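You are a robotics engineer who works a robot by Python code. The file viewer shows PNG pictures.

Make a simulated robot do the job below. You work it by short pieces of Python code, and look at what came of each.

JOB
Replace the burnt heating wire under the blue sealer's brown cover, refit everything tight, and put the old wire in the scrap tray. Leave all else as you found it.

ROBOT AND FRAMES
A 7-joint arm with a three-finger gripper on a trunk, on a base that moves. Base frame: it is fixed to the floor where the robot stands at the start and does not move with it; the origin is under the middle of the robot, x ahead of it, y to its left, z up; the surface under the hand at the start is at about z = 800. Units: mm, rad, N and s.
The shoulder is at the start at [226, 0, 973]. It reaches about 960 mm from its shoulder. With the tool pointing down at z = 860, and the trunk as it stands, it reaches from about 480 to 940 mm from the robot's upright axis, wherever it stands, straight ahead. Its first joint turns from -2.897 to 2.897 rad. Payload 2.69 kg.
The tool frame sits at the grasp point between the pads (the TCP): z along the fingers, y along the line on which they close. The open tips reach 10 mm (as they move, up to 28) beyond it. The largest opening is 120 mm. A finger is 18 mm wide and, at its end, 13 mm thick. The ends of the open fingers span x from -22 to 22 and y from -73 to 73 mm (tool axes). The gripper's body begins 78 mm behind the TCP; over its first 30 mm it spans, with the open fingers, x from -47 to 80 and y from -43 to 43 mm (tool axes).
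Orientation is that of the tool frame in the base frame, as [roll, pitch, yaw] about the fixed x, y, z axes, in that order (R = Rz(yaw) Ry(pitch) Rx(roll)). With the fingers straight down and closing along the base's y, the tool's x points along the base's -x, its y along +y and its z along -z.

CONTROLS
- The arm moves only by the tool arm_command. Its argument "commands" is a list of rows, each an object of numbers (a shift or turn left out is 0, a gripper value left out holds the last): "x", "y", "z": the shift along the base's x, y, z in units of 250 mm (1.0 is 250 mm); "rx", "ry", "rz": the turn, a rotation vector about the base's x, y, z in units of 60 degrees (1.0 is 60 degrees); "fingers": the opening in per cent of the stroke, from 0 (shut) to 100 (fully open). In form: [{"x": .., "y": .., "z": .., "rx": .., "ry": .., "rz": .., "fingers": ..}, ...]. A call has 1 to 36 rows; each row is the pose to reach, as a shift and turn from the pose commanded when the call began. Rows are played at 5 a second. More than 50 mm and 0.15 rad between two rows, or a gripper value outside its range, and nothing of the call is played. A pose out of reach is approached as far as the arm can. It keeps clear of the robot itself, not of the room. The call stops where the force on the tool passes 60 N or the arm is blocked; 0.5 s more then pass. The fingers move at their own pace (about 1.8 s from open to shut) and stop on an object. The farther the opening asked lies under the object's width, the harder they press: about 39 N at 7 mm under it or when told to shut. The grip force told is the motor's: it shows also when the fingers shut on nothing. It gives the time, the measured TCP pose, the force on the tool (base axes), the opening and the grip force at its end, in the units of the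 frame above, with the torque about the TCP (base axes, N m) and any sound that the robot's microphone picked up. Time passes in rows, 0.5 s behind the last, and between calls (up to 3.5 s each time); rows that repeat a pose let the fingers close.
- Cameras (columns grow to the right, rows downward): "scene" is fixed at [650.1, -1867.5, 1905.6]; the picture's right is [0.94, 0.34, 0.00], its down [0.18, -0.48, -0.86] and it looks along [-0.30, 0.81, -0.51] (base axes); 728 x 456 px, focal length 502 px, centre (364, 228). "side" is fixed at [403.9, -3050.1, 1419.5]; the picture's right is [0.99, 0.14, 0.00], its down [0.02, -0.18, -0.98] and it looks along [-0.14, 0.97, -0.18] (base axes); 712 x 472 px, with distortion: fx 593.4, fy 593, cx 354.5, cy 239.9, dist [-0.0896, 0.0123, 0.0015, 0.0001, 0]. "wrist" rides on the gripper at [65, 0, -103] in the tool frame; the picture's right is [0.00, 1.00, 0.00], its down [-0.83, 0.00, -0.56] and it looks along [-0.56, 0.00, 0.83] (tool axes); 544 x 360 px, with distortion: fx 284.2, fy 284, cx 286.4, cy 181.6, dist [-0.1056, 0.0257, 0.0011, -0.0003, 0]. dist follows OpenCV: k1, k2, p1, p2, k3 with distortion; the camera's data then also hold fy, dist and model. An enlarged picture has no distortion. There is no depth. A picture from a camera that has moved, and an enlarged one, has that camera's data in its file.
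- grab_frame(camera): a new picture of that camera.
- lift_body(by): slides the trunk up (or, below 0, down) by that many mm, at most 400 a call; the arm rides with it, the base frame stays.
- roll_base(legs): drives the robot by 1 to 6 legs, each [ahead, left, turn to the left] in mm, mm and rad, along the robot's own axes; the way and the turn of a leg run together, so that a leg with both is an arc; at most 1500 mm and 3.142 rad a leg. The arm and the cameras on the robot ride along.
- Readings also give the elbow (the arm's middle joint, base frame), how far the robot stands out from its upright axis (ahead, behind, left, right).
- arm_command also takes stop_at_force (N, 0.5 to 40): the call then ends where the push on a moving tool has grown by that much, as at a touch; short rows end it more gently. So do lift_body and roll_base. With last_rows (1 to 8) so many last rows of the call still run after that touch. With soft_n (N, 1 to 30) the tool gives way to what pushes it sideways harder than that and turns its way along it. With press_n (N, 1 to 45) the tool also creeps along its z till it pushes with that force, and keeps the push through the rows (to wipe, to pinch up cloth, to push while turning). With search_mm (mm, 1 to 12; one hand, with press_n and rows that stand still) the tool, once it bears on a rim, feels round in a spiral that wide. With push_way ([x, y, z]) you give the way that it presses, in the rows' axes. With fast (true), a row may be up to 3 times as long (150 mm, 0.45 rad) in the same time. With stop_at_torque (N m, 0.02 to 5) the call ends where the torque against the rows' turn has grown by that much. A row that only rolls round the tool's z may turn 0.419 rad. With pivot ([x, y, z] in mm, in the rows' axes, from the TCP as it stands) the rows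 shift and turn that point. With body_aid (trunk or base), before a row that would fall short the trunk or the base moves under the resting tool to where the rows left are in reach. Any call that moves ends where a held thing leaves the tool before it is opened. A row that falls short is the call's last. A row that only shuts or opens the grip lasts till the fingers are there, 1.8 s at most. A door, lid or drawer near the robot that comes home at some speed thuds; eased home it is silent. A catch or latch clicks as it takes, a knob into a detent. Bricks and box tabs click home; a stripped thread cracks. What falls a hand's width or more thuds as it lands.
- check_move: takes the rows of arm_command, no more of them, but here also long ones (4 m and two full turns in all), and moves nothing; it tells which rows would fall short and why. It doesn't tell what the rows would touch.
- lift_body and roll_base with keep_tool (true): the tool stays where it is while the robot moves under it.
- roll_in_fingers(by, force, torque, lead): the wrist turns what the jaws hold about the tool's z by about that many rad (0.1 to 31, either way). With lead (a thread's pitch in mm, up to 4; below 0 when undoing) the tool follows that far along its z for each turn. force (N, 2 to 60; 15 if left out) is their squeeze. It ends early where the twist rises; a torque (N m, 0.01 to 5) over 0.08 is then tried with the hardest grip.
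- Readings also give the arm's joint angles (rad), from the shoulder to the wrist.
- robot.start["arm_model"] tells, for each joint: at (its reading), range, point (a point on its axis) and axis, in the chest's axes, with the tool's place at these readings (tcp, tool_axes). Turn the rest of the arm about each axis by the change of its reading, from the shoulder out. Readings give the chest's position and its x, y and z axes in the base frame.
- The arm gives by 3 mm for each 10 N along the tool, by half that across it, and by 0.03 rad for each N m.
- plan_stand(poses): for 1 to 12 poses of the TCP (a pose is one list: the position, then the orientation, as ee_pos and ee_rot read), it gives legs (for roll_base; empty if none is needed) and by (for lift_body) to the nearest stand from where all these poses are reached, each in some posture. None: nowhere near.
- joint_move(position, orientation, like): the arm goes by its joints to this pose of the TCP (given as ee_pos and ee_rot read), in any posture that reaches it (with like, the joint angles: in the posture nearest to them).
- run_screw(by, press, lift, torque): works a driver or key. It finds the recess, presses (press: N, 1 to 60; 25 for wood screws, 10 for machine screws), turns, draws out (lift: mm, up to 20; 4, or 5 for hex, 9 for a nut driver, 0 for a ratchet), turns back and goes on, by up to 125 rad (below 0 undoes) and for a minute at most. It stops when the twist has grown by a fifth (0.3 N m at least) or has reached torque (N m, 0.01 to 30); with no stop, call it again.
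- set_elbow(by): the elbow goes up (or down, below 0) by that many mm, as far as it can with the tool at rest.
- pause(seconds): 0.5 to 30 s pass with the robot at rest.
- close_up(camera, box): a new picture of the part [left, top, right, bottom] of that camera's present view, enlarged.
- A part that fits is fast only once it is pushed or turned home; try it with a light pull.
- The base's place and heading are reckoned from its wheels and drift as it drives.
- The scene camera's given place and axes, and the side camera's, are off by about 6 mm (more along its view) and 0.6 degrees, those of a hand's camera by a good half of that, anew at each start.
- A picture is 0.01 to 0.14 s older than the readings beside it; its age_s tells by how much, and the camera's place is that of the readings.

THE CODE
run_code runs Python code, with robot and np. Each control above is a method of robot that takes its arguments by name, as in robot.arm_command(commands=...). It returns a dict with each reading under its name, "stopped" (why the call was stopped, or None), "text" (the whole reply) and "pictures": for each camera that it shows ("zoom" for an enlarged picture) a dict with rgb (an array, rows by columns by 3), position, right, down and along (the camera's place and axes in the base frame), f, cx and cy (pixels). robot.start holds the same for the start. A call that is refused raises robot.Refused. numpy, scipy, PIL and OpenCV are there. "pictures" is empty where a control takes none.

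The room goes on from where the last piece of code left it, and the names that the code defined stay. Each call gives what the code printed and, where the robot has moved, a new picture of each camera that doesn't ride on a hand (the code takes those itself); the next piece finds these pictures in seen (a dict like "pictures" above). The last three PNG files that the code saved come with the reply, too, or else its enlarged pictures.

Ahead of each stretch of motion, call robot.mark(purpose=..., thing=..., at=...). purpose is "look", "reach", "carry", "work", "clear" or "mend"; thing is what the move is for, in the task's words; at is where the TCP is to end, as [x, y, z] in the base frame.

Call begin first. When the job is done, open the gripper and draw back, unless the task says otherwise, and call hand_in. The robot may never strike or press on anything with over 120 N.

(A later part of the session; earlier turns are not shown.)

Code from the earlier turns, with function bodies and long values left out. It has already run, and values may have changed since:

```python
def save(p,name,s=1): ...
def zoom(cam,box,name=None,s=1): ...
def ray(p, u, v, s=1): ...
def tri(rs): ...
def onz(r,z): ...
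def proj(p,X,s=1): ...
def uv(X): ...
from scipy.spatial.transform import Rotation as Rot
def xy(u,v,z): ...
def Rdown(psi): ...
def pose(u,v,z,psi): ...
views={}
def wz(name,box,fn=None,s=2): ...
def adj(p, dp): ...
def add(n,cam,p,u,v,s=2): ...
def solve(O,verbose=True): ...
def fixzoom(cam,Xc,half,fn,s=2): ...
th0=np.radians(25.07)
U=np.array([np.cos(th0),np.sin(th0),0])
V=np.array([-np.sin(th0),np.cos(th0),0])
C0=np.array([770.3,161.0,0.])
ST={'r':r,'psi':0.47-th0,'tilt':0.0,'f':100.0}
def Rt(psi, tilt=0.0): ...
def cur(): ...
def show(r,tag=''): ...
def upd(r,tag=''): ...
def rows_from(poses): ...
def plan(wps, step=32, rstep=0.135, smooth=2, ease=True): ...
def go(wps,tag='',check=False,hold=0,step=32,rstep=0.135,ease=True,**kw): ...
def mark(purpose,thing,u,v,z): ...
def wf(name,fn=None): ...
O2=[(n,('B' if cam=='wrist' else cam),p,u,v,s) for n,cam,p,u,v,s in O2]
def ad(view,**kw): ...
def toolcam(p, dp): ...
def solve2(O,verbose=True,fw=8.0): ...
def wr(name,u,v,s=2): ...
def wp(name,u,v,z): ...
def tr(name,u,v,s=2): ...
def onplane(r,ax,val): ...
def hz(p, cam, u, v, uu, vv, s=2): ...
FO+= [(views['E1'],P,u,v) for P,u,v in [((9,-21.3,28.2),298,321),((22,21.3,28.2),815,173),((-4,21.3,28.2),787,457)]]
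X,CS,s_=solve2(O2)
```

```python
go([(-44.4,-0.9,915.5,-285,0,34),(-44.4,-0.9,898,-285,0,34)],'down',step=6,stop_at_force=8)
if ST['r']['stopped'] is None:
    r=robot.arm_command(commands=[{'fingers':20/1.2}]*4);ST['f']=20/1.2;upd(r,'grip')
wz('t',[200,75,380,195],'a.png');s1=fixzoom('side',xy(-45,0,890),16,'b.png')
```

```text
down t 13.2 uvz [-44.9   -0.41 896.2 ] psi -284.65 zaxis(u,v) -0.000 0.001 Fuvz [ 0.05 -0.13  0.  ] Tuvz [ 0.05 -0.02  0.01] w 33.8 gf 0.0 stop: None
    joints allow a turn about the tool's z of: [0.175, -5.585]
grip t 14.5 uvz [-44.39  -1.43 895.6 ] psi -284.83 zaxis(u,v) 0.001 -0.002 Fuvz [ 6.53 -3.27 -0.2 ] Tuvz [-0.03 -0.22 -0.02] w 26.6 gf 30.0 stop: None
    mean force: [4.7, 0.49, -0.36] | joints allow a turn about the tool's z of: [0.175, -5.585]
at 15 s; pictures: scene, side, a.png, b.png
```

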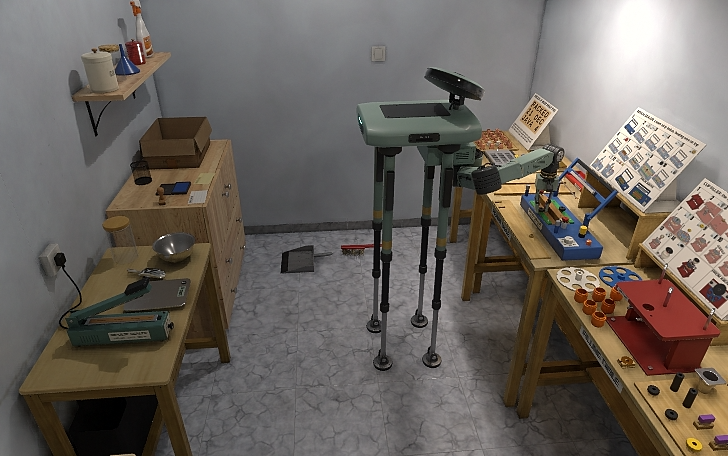

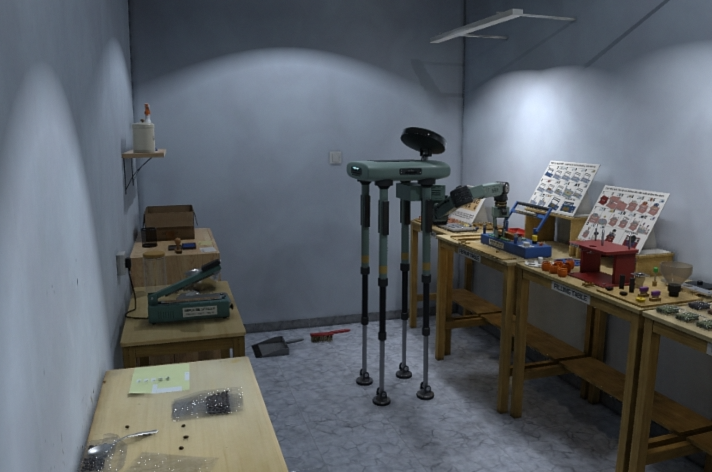

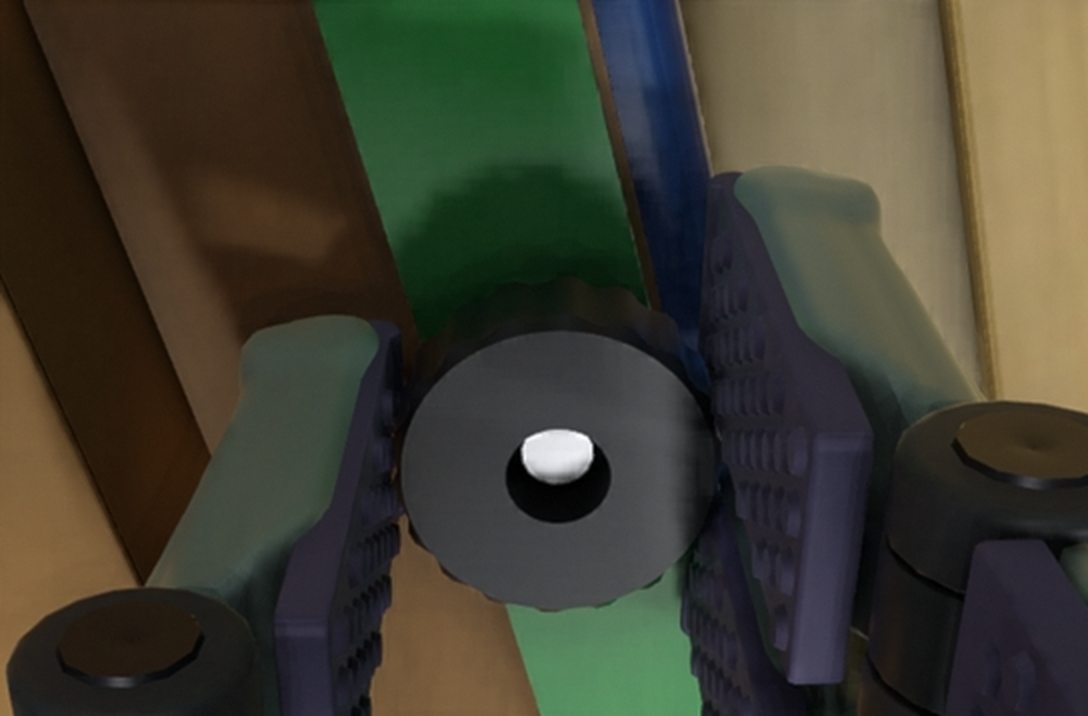

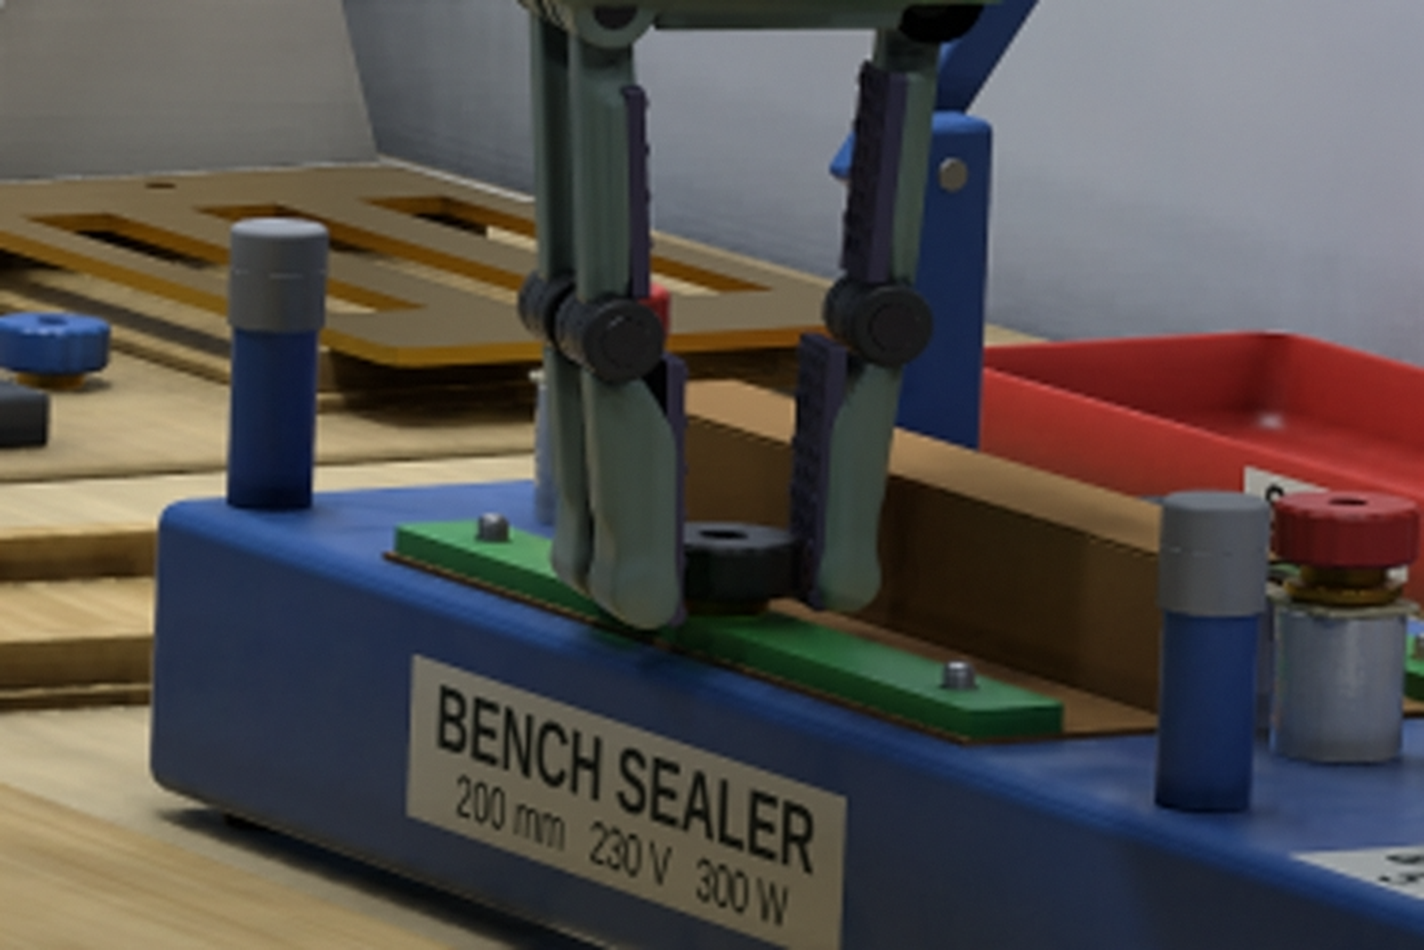

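```python
def nudge(du=0,dv=0,dz=0,n=1,hold=0,f=None,tag='nudge',dpsi=0,**kw):
    d=(du*U+dv*V+np.array([0,0,dz]))/250
    rows=[dict(x=float(d[0]*k/n),y=float(d[1]*k/n),z=float(d[2]*k/n),rz=float(dpsi/60*k/n)) for k in range(1,n+1)]
    if f is not None:
        for w in rows: w['fingers']=f/1.2
        ST['f']=f/1.2
    rows+=[rows[-1]]*hold;ST['psi']+=np.radians(dpsi)
    return upd(robot.arm_command(commands=rows,**kw),tag)
mark('work','front black nut',-44.4,-1,905)
nudge(0.9,-0.4,0)
r=robot.roll_in_fingers(by=-1.5,force=25,torque=1.0,lead=-1.25);upd(r,'roll');print(r['text'])
wz('t2',[200,75,380,195],'a.png')
```

```text
nudge t 14.8 uvz [-44.39  -1.43 895.6 ] psi -284.71 zaxis(u,v) 0.004 -0.001 Fuvz [2.32 0.24 0.4 ] Tuvz [-0.02 -0.22 -0.08] w 26.6 gf 29.9 stop: None
    joints allow a turn about the tool's z of: [0.175, -5.585]
roll t 26.9 uvz [-44.48  -1.16 896.1 ] psi -199.68 zaxis(u,v) -0.000 0.003 Fuvz [ 0.13  0.27 -0.3 ] Tuvz [ 0.01  0.03 -0.01] w 40.8 gf 0.0 stop: None
    mean force: [-0.22, 0.14, 0.09] | fingers rolled: -1.501 | strokes: 2
clock: 26.9
ee_pos: [730.5, 141.1, 896.1]
ee_rot: [-3.139, 0.001, 0.094]
contact_force: [0.0, 0.3, -0.3]
mean force: [-0.22, 0.14, 0.09]
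ft_torque: [0.0, 0.03, -0.01]
gripper_width: 40.8
gripper_force: 0.0
joint angles: [1.583, 1.522, -1.047, 2.241, -1.264, 2.004, 1.089]
elbow: [576.3, -140.3, 969.4]
trunk travel left (down, up): [-551.0, 62.0]
robot x, y, heading: [194.6, 62.8, 0.47]
stands out: [603.0, 306.0, 306.0, 428.0]
chest position: [303.0, 119.6, 969.4]
chest axes: [[0.8915, 0.4529, 0.0], [-0.4529, 0.8915, 0.0], [0.0, 0.0, 1.0]]
fingers rolled: -1.501
strokes: 2
at 27 s; pictures: scene, side, a.png
```

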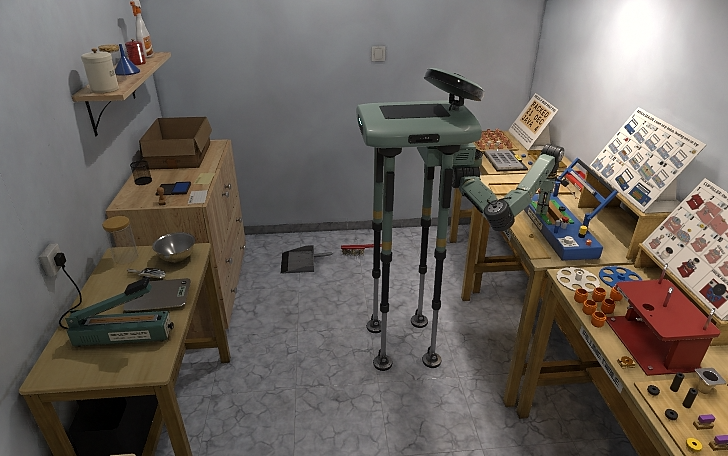

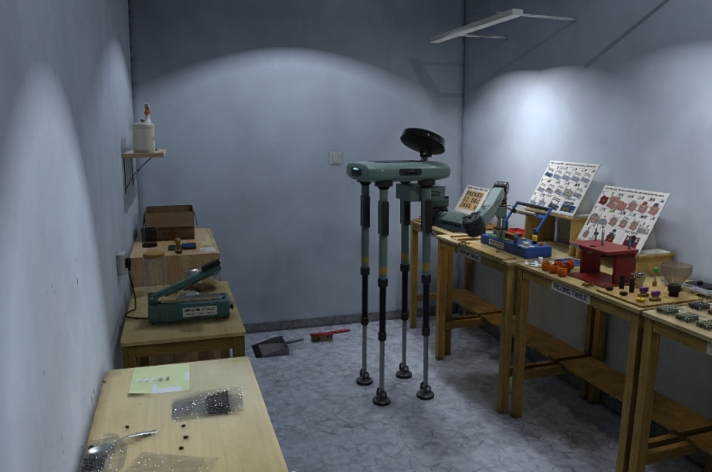

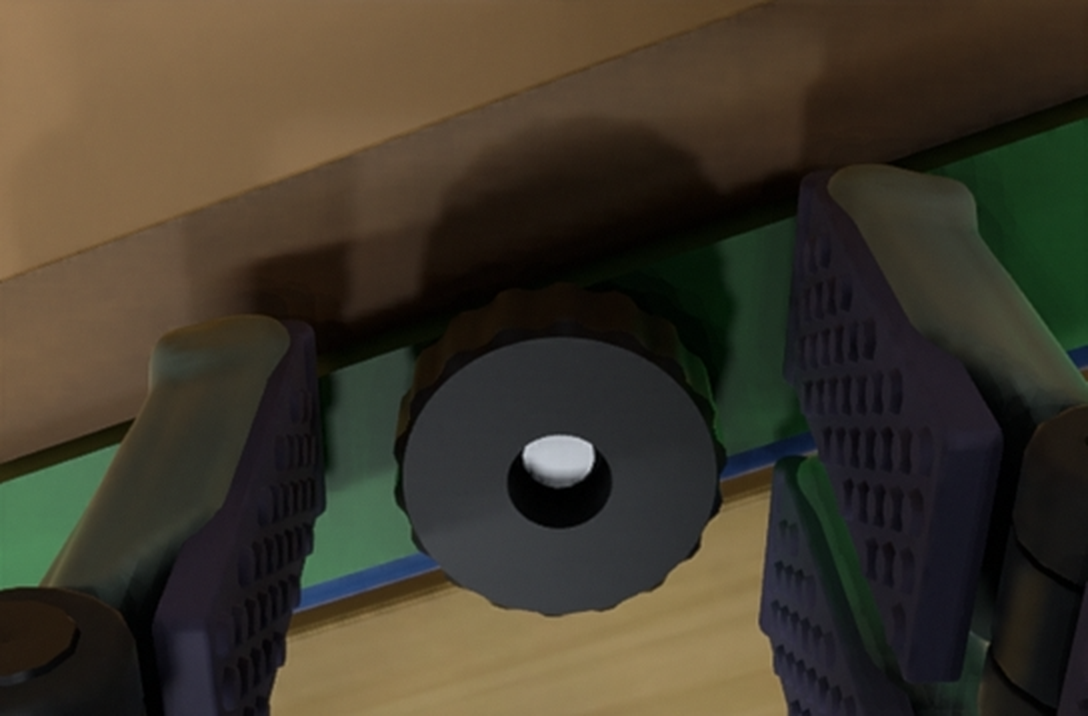

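```python
def stroke(psi_a,psi_b,wopen,wgrip,dz_back,dz_turn,du=0,dv=0,hold=2,tag='stroke',rs=23.0,**kw):
    # open, swing back to psi_a, grip, turn to psi_b (degrees); shifts relative to the commanded pose
    p=np.degrees(ST['psi']);rows=[];d=(du*U+dv*V)/250
    def row(ps,z,w,lat=1): rows.append(dict(x=float(d[0]*lat),y=float(d[1]*lat),z=float(z/250),rz=float((ps-p)/60),fingers=float(w/1.2)))
    if abs(psi_a-p)>3:
        row(p,0,wopen,0)
        n=int(np.ceil(abs(psi_a-p)/rs))
        for k in range(1,n+1): row(p+(psi_a-p)*k/n,dz_back*k/n,wopen,k/n)
        row(psi_a,dz_back,wopen)
    else: psi_a=p
    row(psi_a,dz_back,wgrip)
    n=int(np.ceil(abs(psi_b-psi_a)/rs))
    for k in range(1,n+1): row(psi_a+(psi_b-psi_a)*k/n,dz_back+dz_turn*k/n,wgrip)
    rows+=[rows[-1]]*hold
    r=robot.arm_command(commands=rows,**kw);ST['psi']=np.radians(psi_b);ST['f']=wgrip/1.2
    return upd(r,tag)
try:
    stroke(-300,-168,34,23,1.0,2.0)
except robot.Refused as e: print('refused',e)
print(ST['r']['joint angles'],ST['r']['elbow'])
wz('t3',[200,75,380,195],'a.png')
```

```text
stroke t 31.1 uvz [-45.12  -0.86 897.2 ] psi -167.89 zaxis(u,v) -0.005 0.001 Fuvz [-4.1  -0.51 -5.7 ] Tuvz [ 0.04  0.17 -0.01] w 26.8 gf 14.7 stop: None
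    mean force: [-3.18, -1.14, -6.11] | joints allow a turn about the tool's z of: [0.873, -3.491]
[1.716, 1.791, -1.189, 2.244, -1.152, 1.724, 0.426] [534.2, -154.4, 1066.2]
at 31 s; pictures: scene, side, a.png
```

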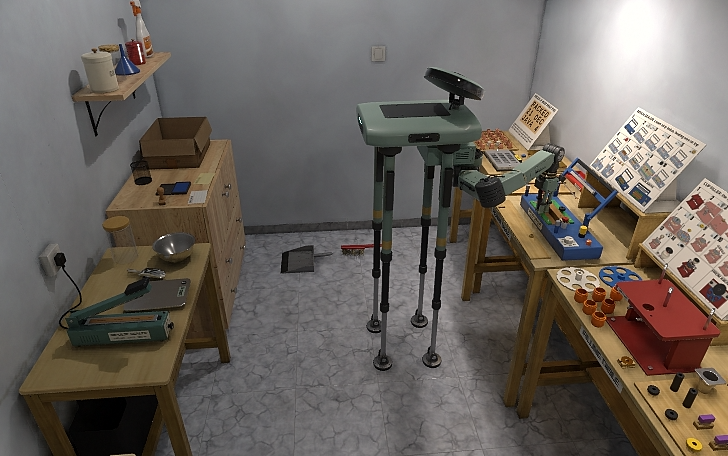

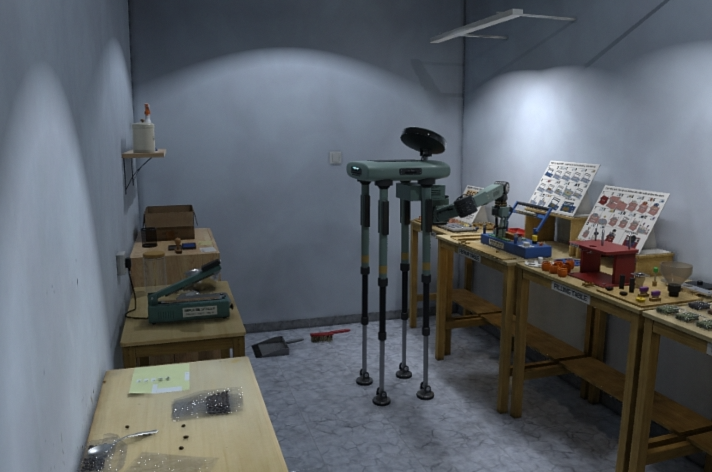

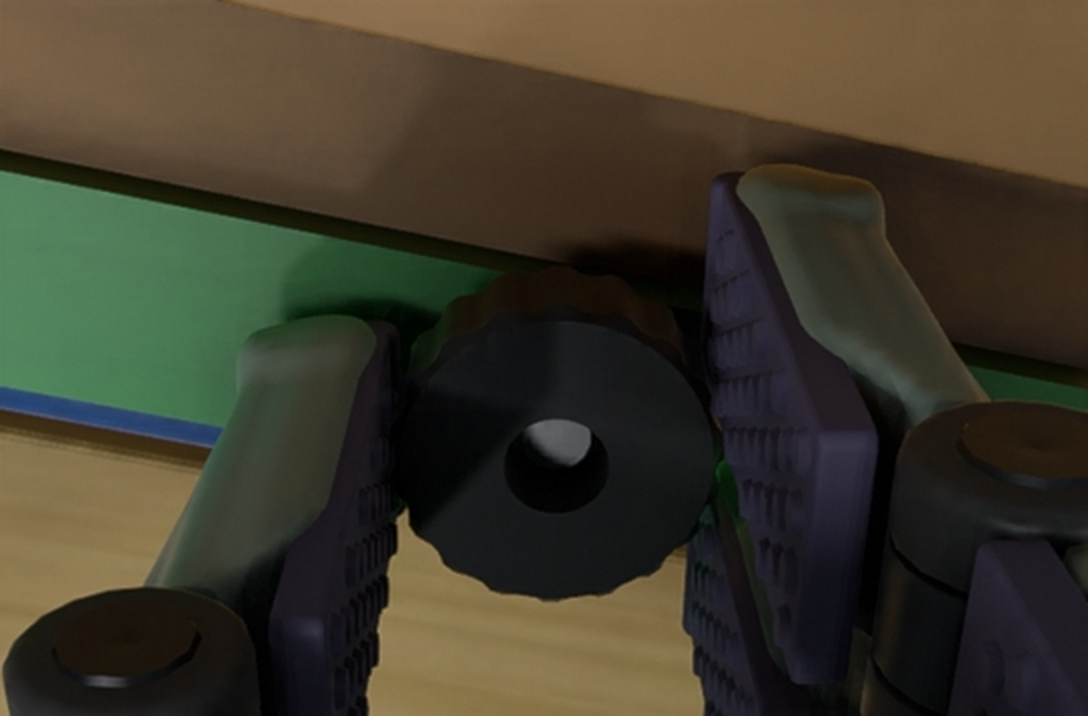

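```python
import re
def meanF(r):
    m=r.get('mean force',r['contact_force']);m=np.array(m,float);return np.array([m@U,m@V,m[2]])
def brief(r,tag):
    pass
def unscrew(psi_a,psi_b,wopen,wgrip,pitch,nmax,first_back=None):
    step=pitch*abs(psi_b-psi_a)/360
    for i in range(nmax):
        F=meanF(ST['r']);du,dv=np.clip(F[:2]*0.15*0.35,-0.4,0.4)
        back=-1.5 if not(i==0 and first_back is not None) else first_back
        r=stroke(psi_a,psi_b,wopen,wgrip,back,1.5+step,du,dv,tag='u%d'%i)
        if r['stopped'] or meanF(r)[2]>-2.0: break
    return i+1
_show=show
def show(r,tag=''):
    p=np.array(r['ee_pos']);R=Rot.from_euler('xyz',r['ee_rot']);F=np.array(r['contact_force']);Tq=np.array(r['ft_torque'])
    y=R.apply([0,1,0]);ps=np.arctan2(y[1],y[0])-np.pi/2-th0;ps+=2*np.pi*round((ST['psi']-ps)/(2*np.pi));zt=R.apply([0,0,1])
    print(tag,'t',r['clock'],'uvz',np.round(uv(p),1),'psi %.1f'%np.degrees(ps),'ax %.3f %.3f'%(zt@U,zt@V),'F',np.round(meanF(r),1),'T',np.array([Tq@U,Tq@V,Tq[2]]),'w',r['gripper_width'],'gf',r['gripper_force'],'elb',r['elbow'][2],('STOP '+str(r['stopped'])) if r['stopped'] else '')
    ex=[l for l in r['text'].split('\n') if not l.split(':')[0] in('clock','ee_pos','ee_rot','contact_force','ft_torque','gripper_width','gripper_force','joint angles','elbow','trunk travel left (down, up)','robot x, y, heading','stands out','chest position','chest axes','mean force',"joints allow a turn about the tool's z of")]
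    if ex: print('   ',' | '.join(ex))
    return ps
n=unscrew(-300,-168,34,23,1.8,5)
wz('t4',[200,75,380,195],'a.png');s1=fixzoom('side',xy(-45,0,890),16,'b.png')
```

```text
u0 t 36.0 uvz [-45.1  -0.6 898.4] psi -168.1 ax -0.009 -0.004 F [-4.  -0.6 -4.2] T [-0.04  0.01 -0.04] w 26.8 gf 18.0 elb 1068.8 
u1 t 40.9 uvz [-45.1  -0.1 898.7] psi -167.9 ax -0.013 -0.002 F [-3.3 -0.6 -5.8] T [-0.01  0.1  -0.01] w 26.8 gf 17.8 elb 1068.3 
u2 t 45.8 uvz [-43.9  -0.7 898.9] psi -167.9 ax -0.003 -0.000 F [ 1.   2.9 -2.3] T [-0.05 -0.01 -0.02] w 26.8 gf 14.5 elb 1070.2 
u3 t 50.4 uvz [-44.1  -1.  898.9] psi -168.3 ax -0.009 -0.004 F [-2.2 -2.  -4.2] T [-0.04  0.07  0.01] w 26.8 gf 18.8 elb 1067.6 
u4 t 55.1 uvz [-44.8  -0.4 900.8] psi -168.1 ax -0.009 0.002 F [-0.5 -0.3 -3.3] T [-0.01  0.04 -0.01] w 26.8 gf 18.4 elb 1067.6
at 55 s; pictures: scene, side, a.png, b.png
```

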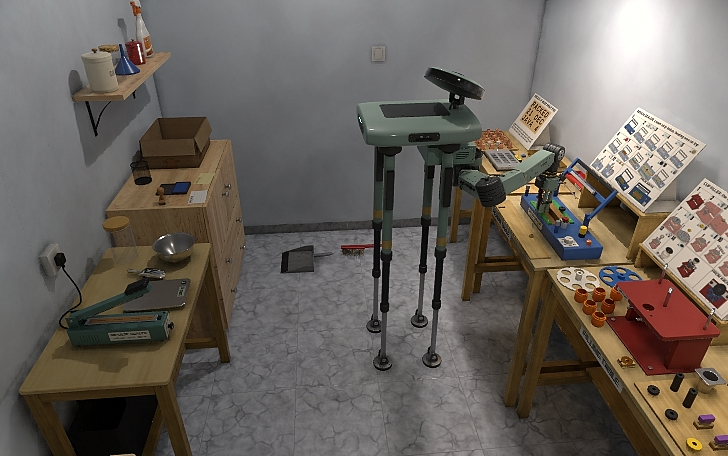

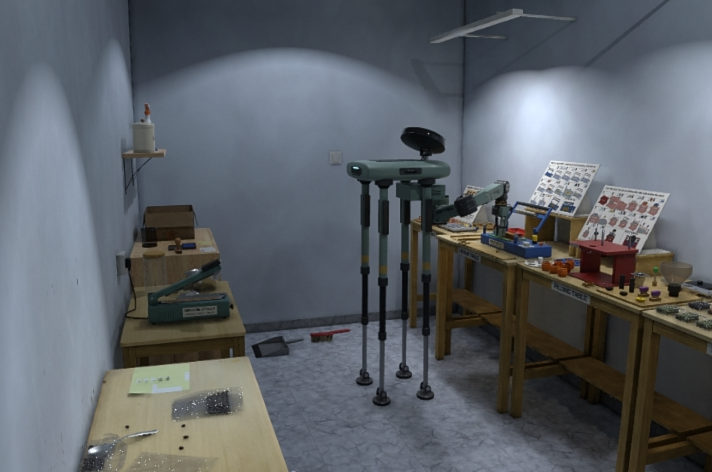

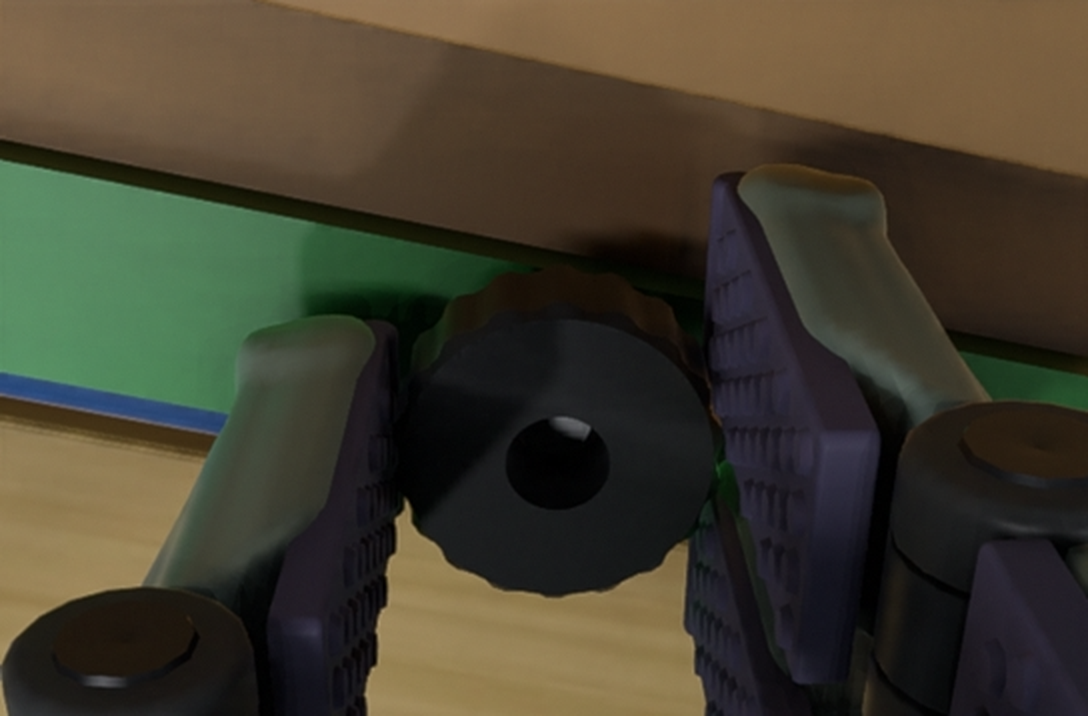

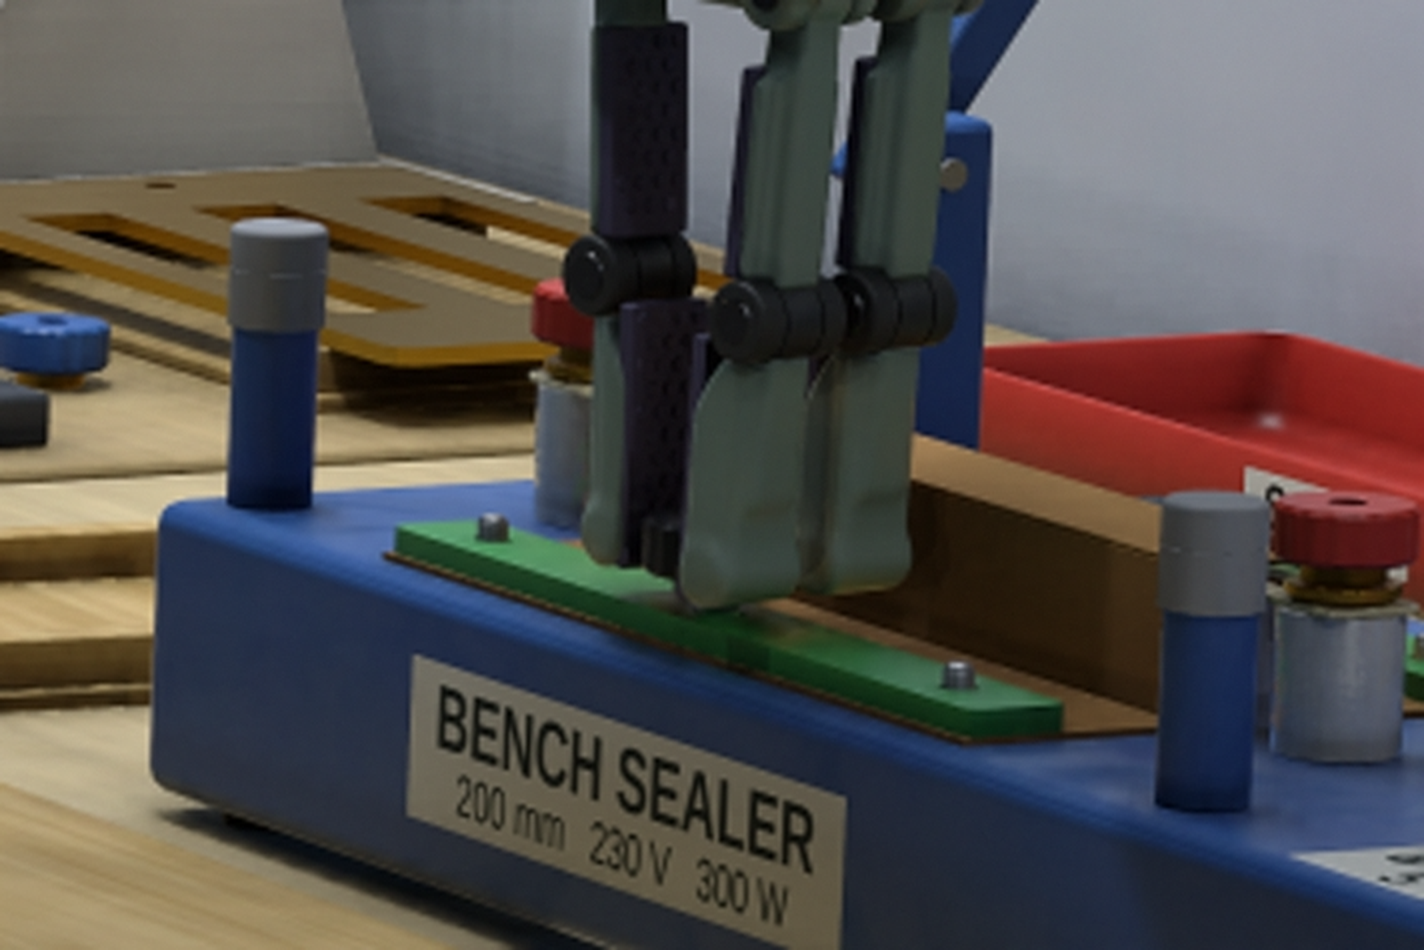

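```python
def unscrew(psi_a,psi_b,wopen,wgrip,pitch,nmax,first_back=None,pull=1.8):
    step=pitch*abs(psi_b-psi_a)/360
    for i in range(nmax):
        F=meanF(ST['r']);du,dv=np.clip(F[:2]*0.15*0.35,-0.4,0.4)
        back=-pull if not(i==0 and first_back is not None) else first_back
        r=stroke(psi_a,psi_b,wopen,wgrip,back,pull+step,du,dv,tag='u%d'%i)
        if r['stopped'] or meanF(r)[2]>-1.8: break
    return i+1
n=unscrew(-300,-168,34,23,2.0,10,first_back=-1.5)
wz('t5',[200,75,380,195],'a.png');s1=fixzoom('side',xy(-45,0,890),16,'b.png')
```

```text
u0 t 60.0 uvz [-44.7   0.2 902. ] psi -167.8 ax -0.004 -0.001 F [-1.3 -0.  -7. ] T [-0.02  0.08 -0.02] w 26.8 gf 14.7 elb 1071.9 
u1 t 64.9 uvz [-44.5  -0.2 902.5] psi -167.9 ax -0.006 -0.001 F [-0.8  0.2 -6.4] T [-0.02 -0.01  0.01] w 26.8 gf 18.8 elb 1075.5 
u2 t 69.6 uvz [-45.2  -1.  901.7] psi -168.1 ax -0.003 -0.000 F [-0.5  0.9 -8. ] T [ 0.    0.1  -0.03] w 26.8 gf 14.3 elb 1067.3 
u3 t 74.3 uvz [-44.8  -0.  904.5] psi -167.9 ax -0.003 -0.000 F [-0.7 -0.2 -5.7] T [0.02 0.08 0.01] w 26.8 gf 15.0 elb 1075.9 
u4 t 79.2 uvz [-43.8  -0.1 906. ] psi -168.1 ax -0.007 0.001 F [ 0.1 -0.   0.2] T [ 0.   -0.01  0.  ] w 26.8 gf 14.9 elb 1072.4
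at 79 s; pictures: scene, side, a.png, b.png
```

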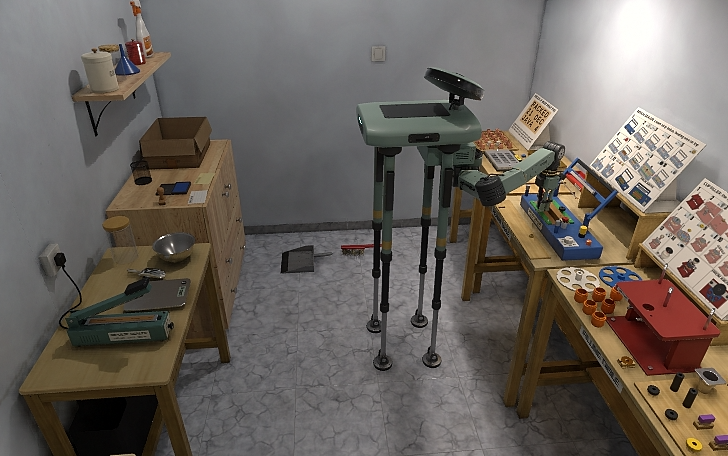

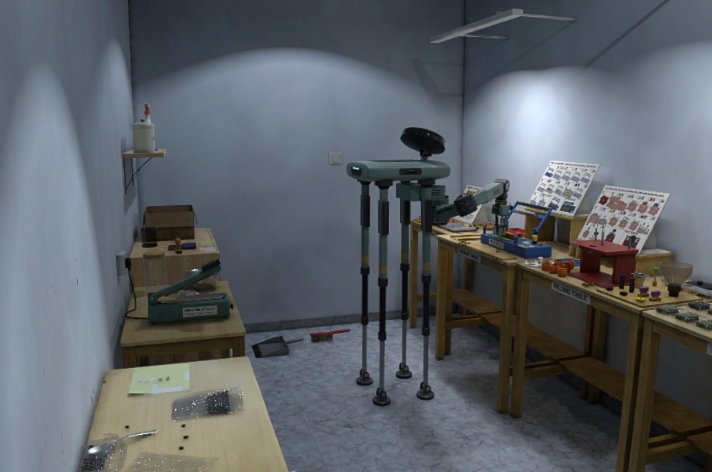

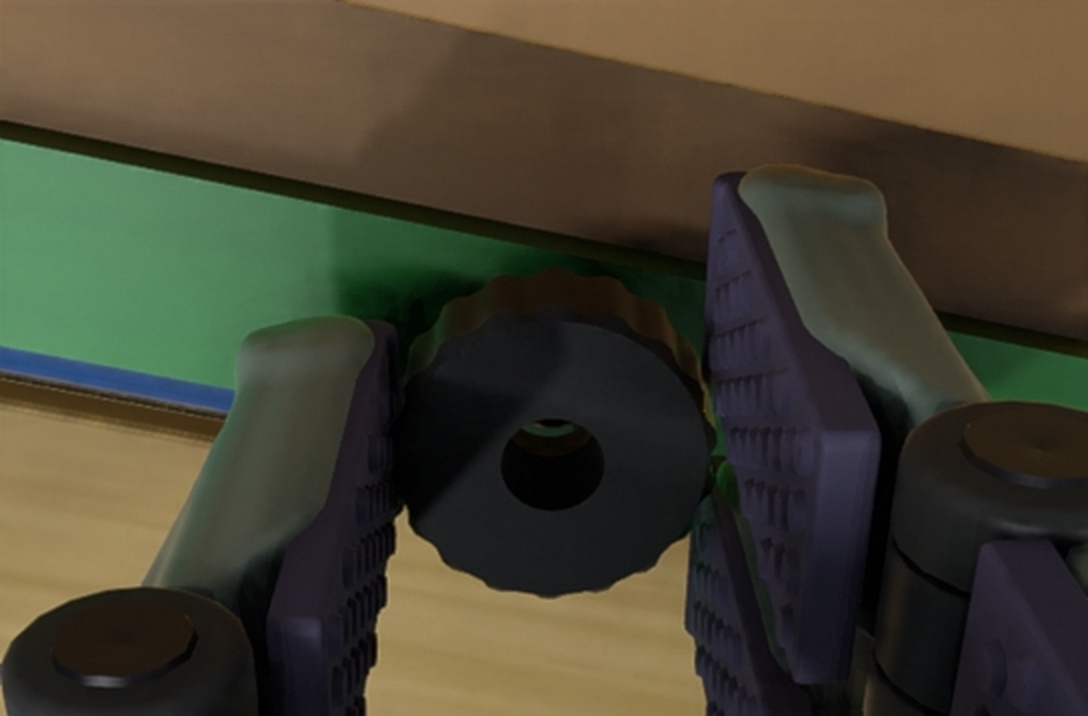

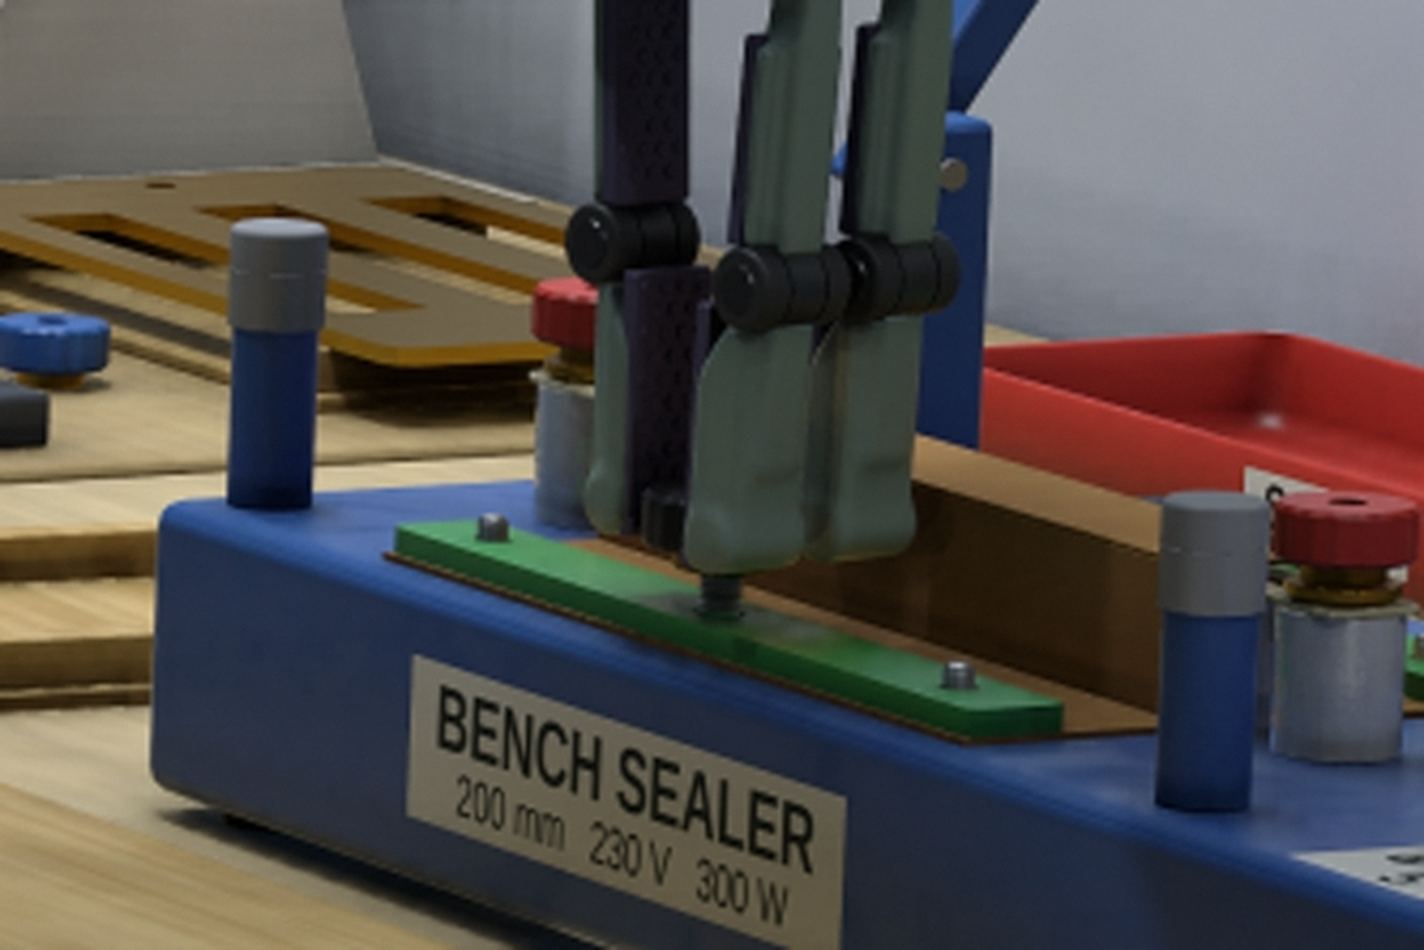

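```python
print(onplane(tr('t5',553,464),0,0))
for u,v in [(700,400),(640,420),(560,250),(900,330),(900,220)]: print(wp('D',u,v,806))
print(wp('C3',556,90,806),wp('C3',100,237,806),wp('C3',465,590,812),wp('C2',288,665,806))
mark('carry','front black nut',-130,-50,838)
go([(-44.3,-0.4,925,-168,0,None),(-100,-30,922,-150,0,None),(-128,-48,880,-135,0,None),(-130,-50,850,-130,0,None)],'carry',step=26)
wf('F','a.png')
b1=fixzoom('side',xy(103,-102,1000),12,'b.png');b2=fixzoom('scene',xy(103,-102,1000),12,'c.png')
```

```text
[ 0.    0.19 19.82]
[-192.21   14.27  806.  ]
[-201.3    50.45  806.  ]
[-87.09  77.66 806.  ]
[-162.5   -98.41  806.  ]
[-97.47 -89.64 806.  ]
[-92.97 221.06 806.  ] [-175.93  220.96  806.  ] [-139.94  150.29  812.  ] [ -93.04 -253.17  806.  ]
carry t 81.2 uvz [-130.   -49.7  852. ] psi -130.0 ax 0.002 0.001 F [0.3 1.2 0.2] T [0.01 0.   0.01] w 26.8 gf 14.7 elb 1025.8
at 81 s; pictures: scene, side, a.png, b.png, c.png
```

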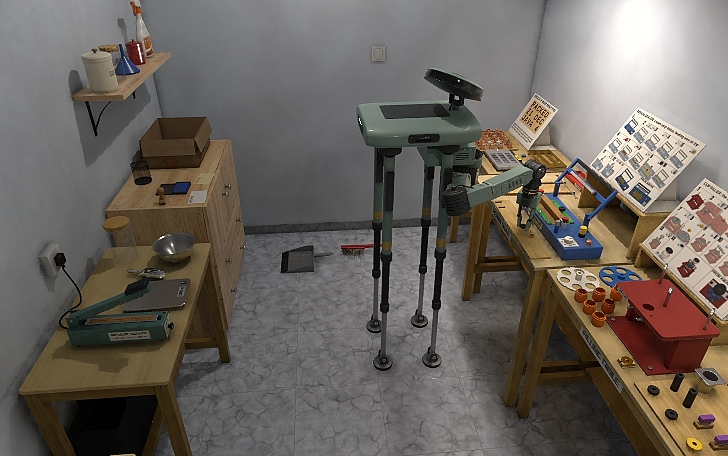

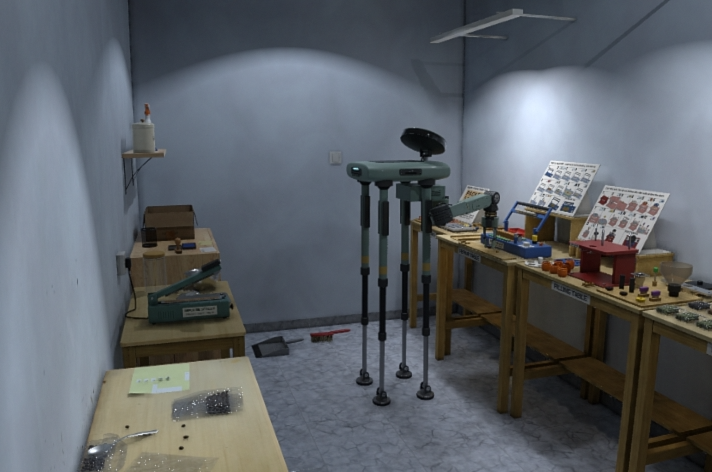

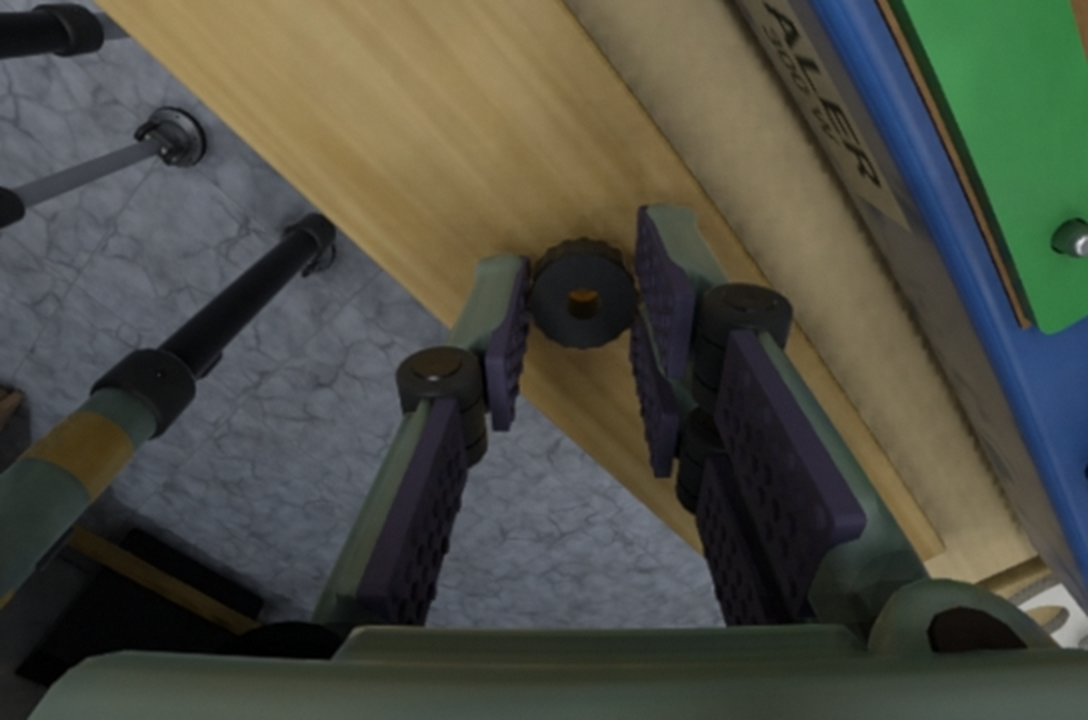

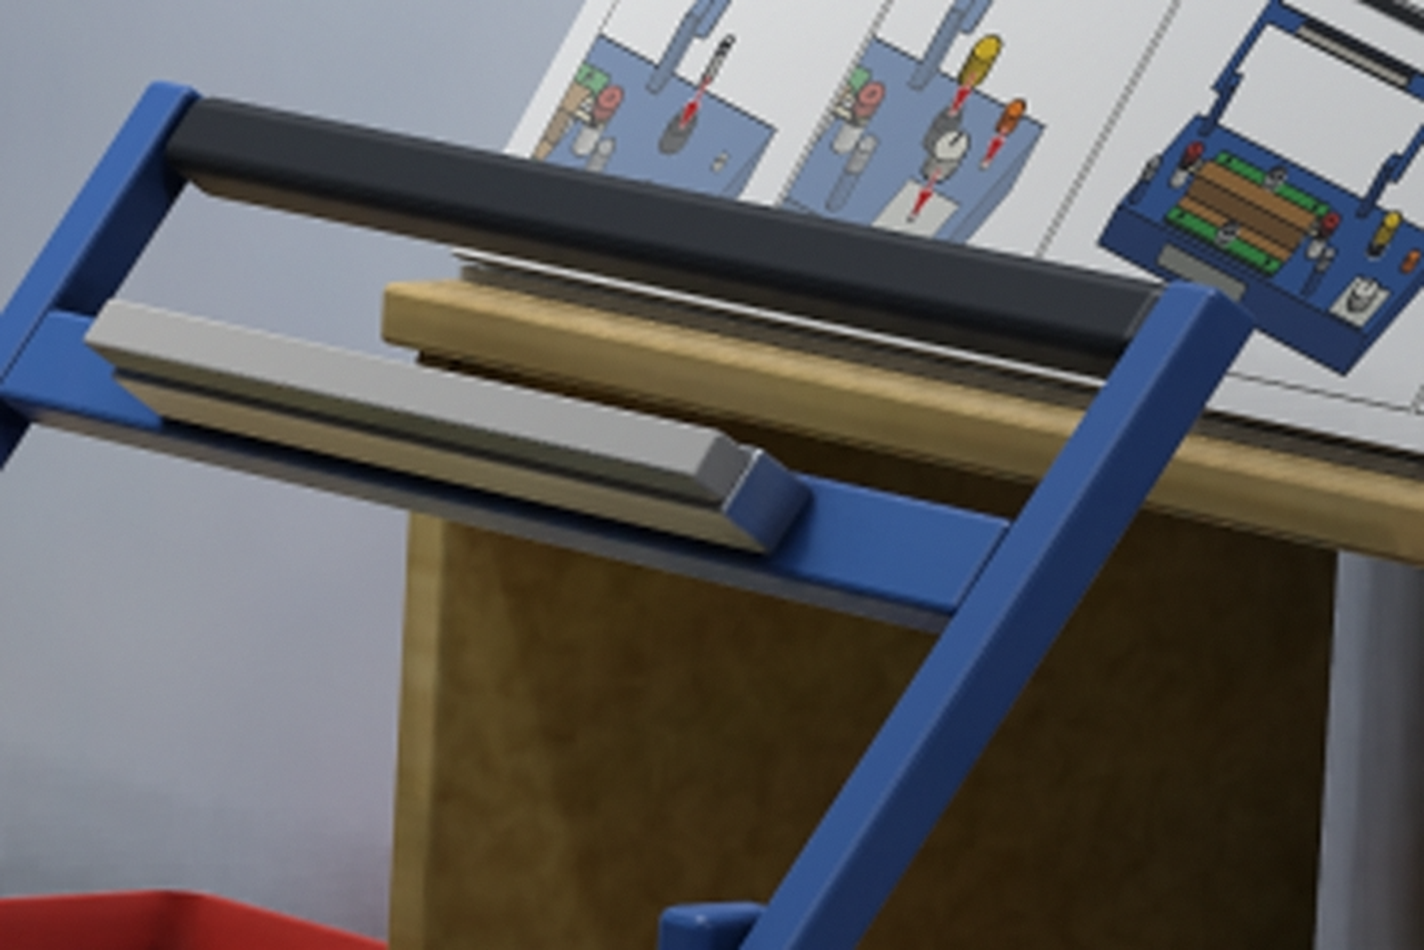

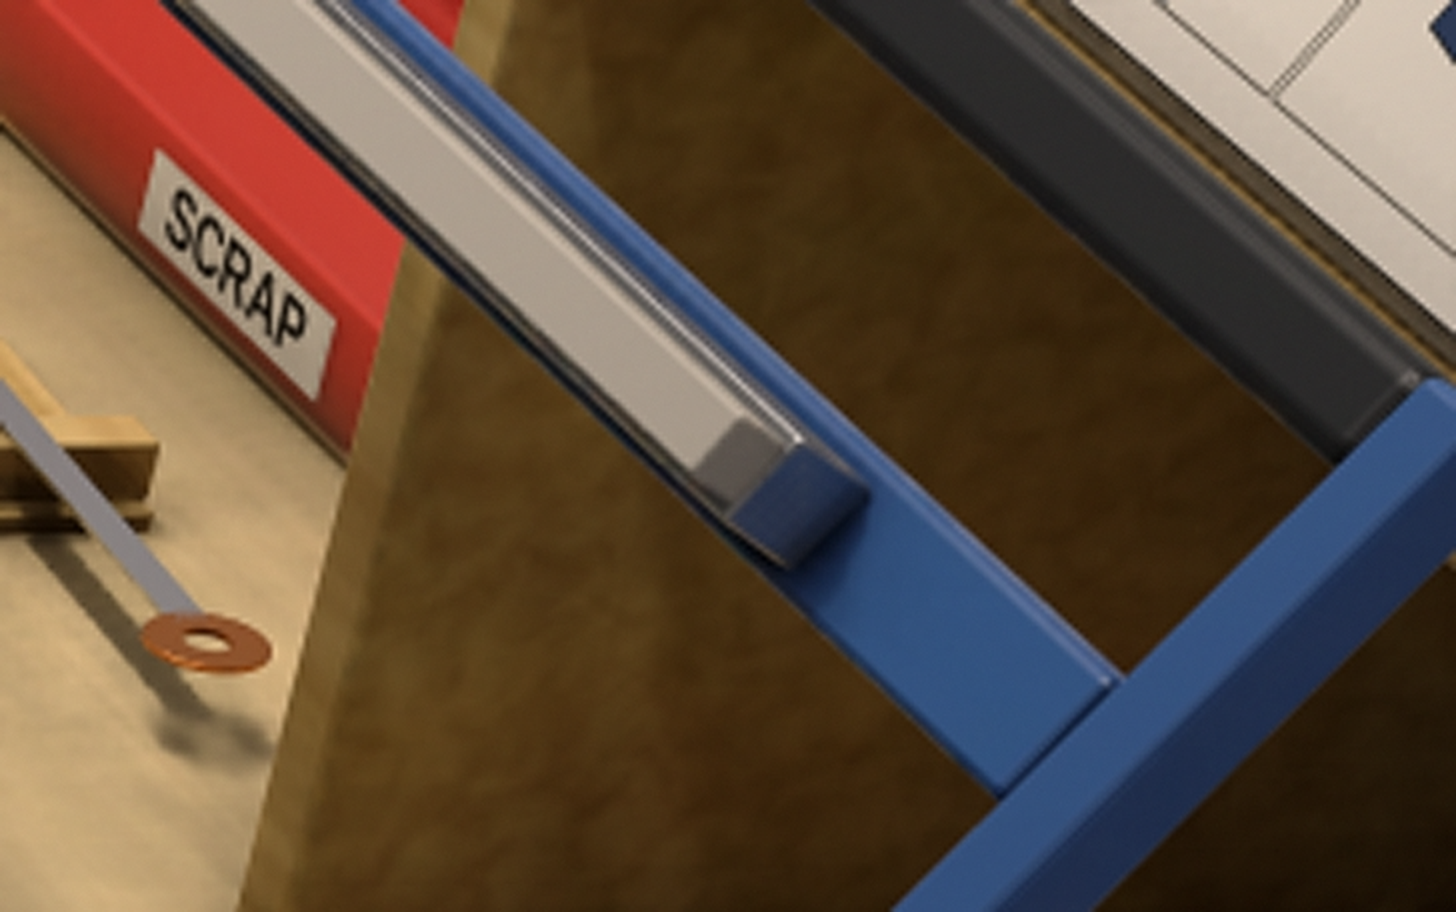

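```python
for a_,b_ in [((722,432),(738,416)),((693,476),(690,472))]:
    X_,e=tri([ray(adj(b1,CS['side']),*a_,2),ray(adj(b2,CS['scene']),*b_,2)]);print(uv(X_),e)
for a_,vv in [((693,476),-101),((85,342),99)]:
    o,d=ray(adj(b1,CS['side']),*a_,2);t=(vv-(o-C0)@V)/(d@V);print(uv(o+t*d))
nudge(dz=-20,n=10,stop_at_force=2.5,tag='set')
```

```text
[ 106.93  -98.78 1005.09] [0.6, 0.6]
[102.46 -98.24 997.38] [0.1, 0.1]
[ 100.77 -101.    997.79]
[104.2   99.   996.11]
set t 83.1 uvz [-132.1  -49.8  839.1] psi -130.1 ax 0.002 0.001 F [-0.3  0.   1. ] T [-0.    0.01 -0.02] w 26.8 gf 14.9 elb 1021.0 STOP stopped in row 7: the force on the tool changed by as much as was asked; the commanded pose now lies on the row's line, as far along as the tool got
    stopped in row 7: the force on the tool changed by as much as was asked; the commanded pose now lies on the row's line, as far along as the tool got
at 83 s; pictures: scene, side
```

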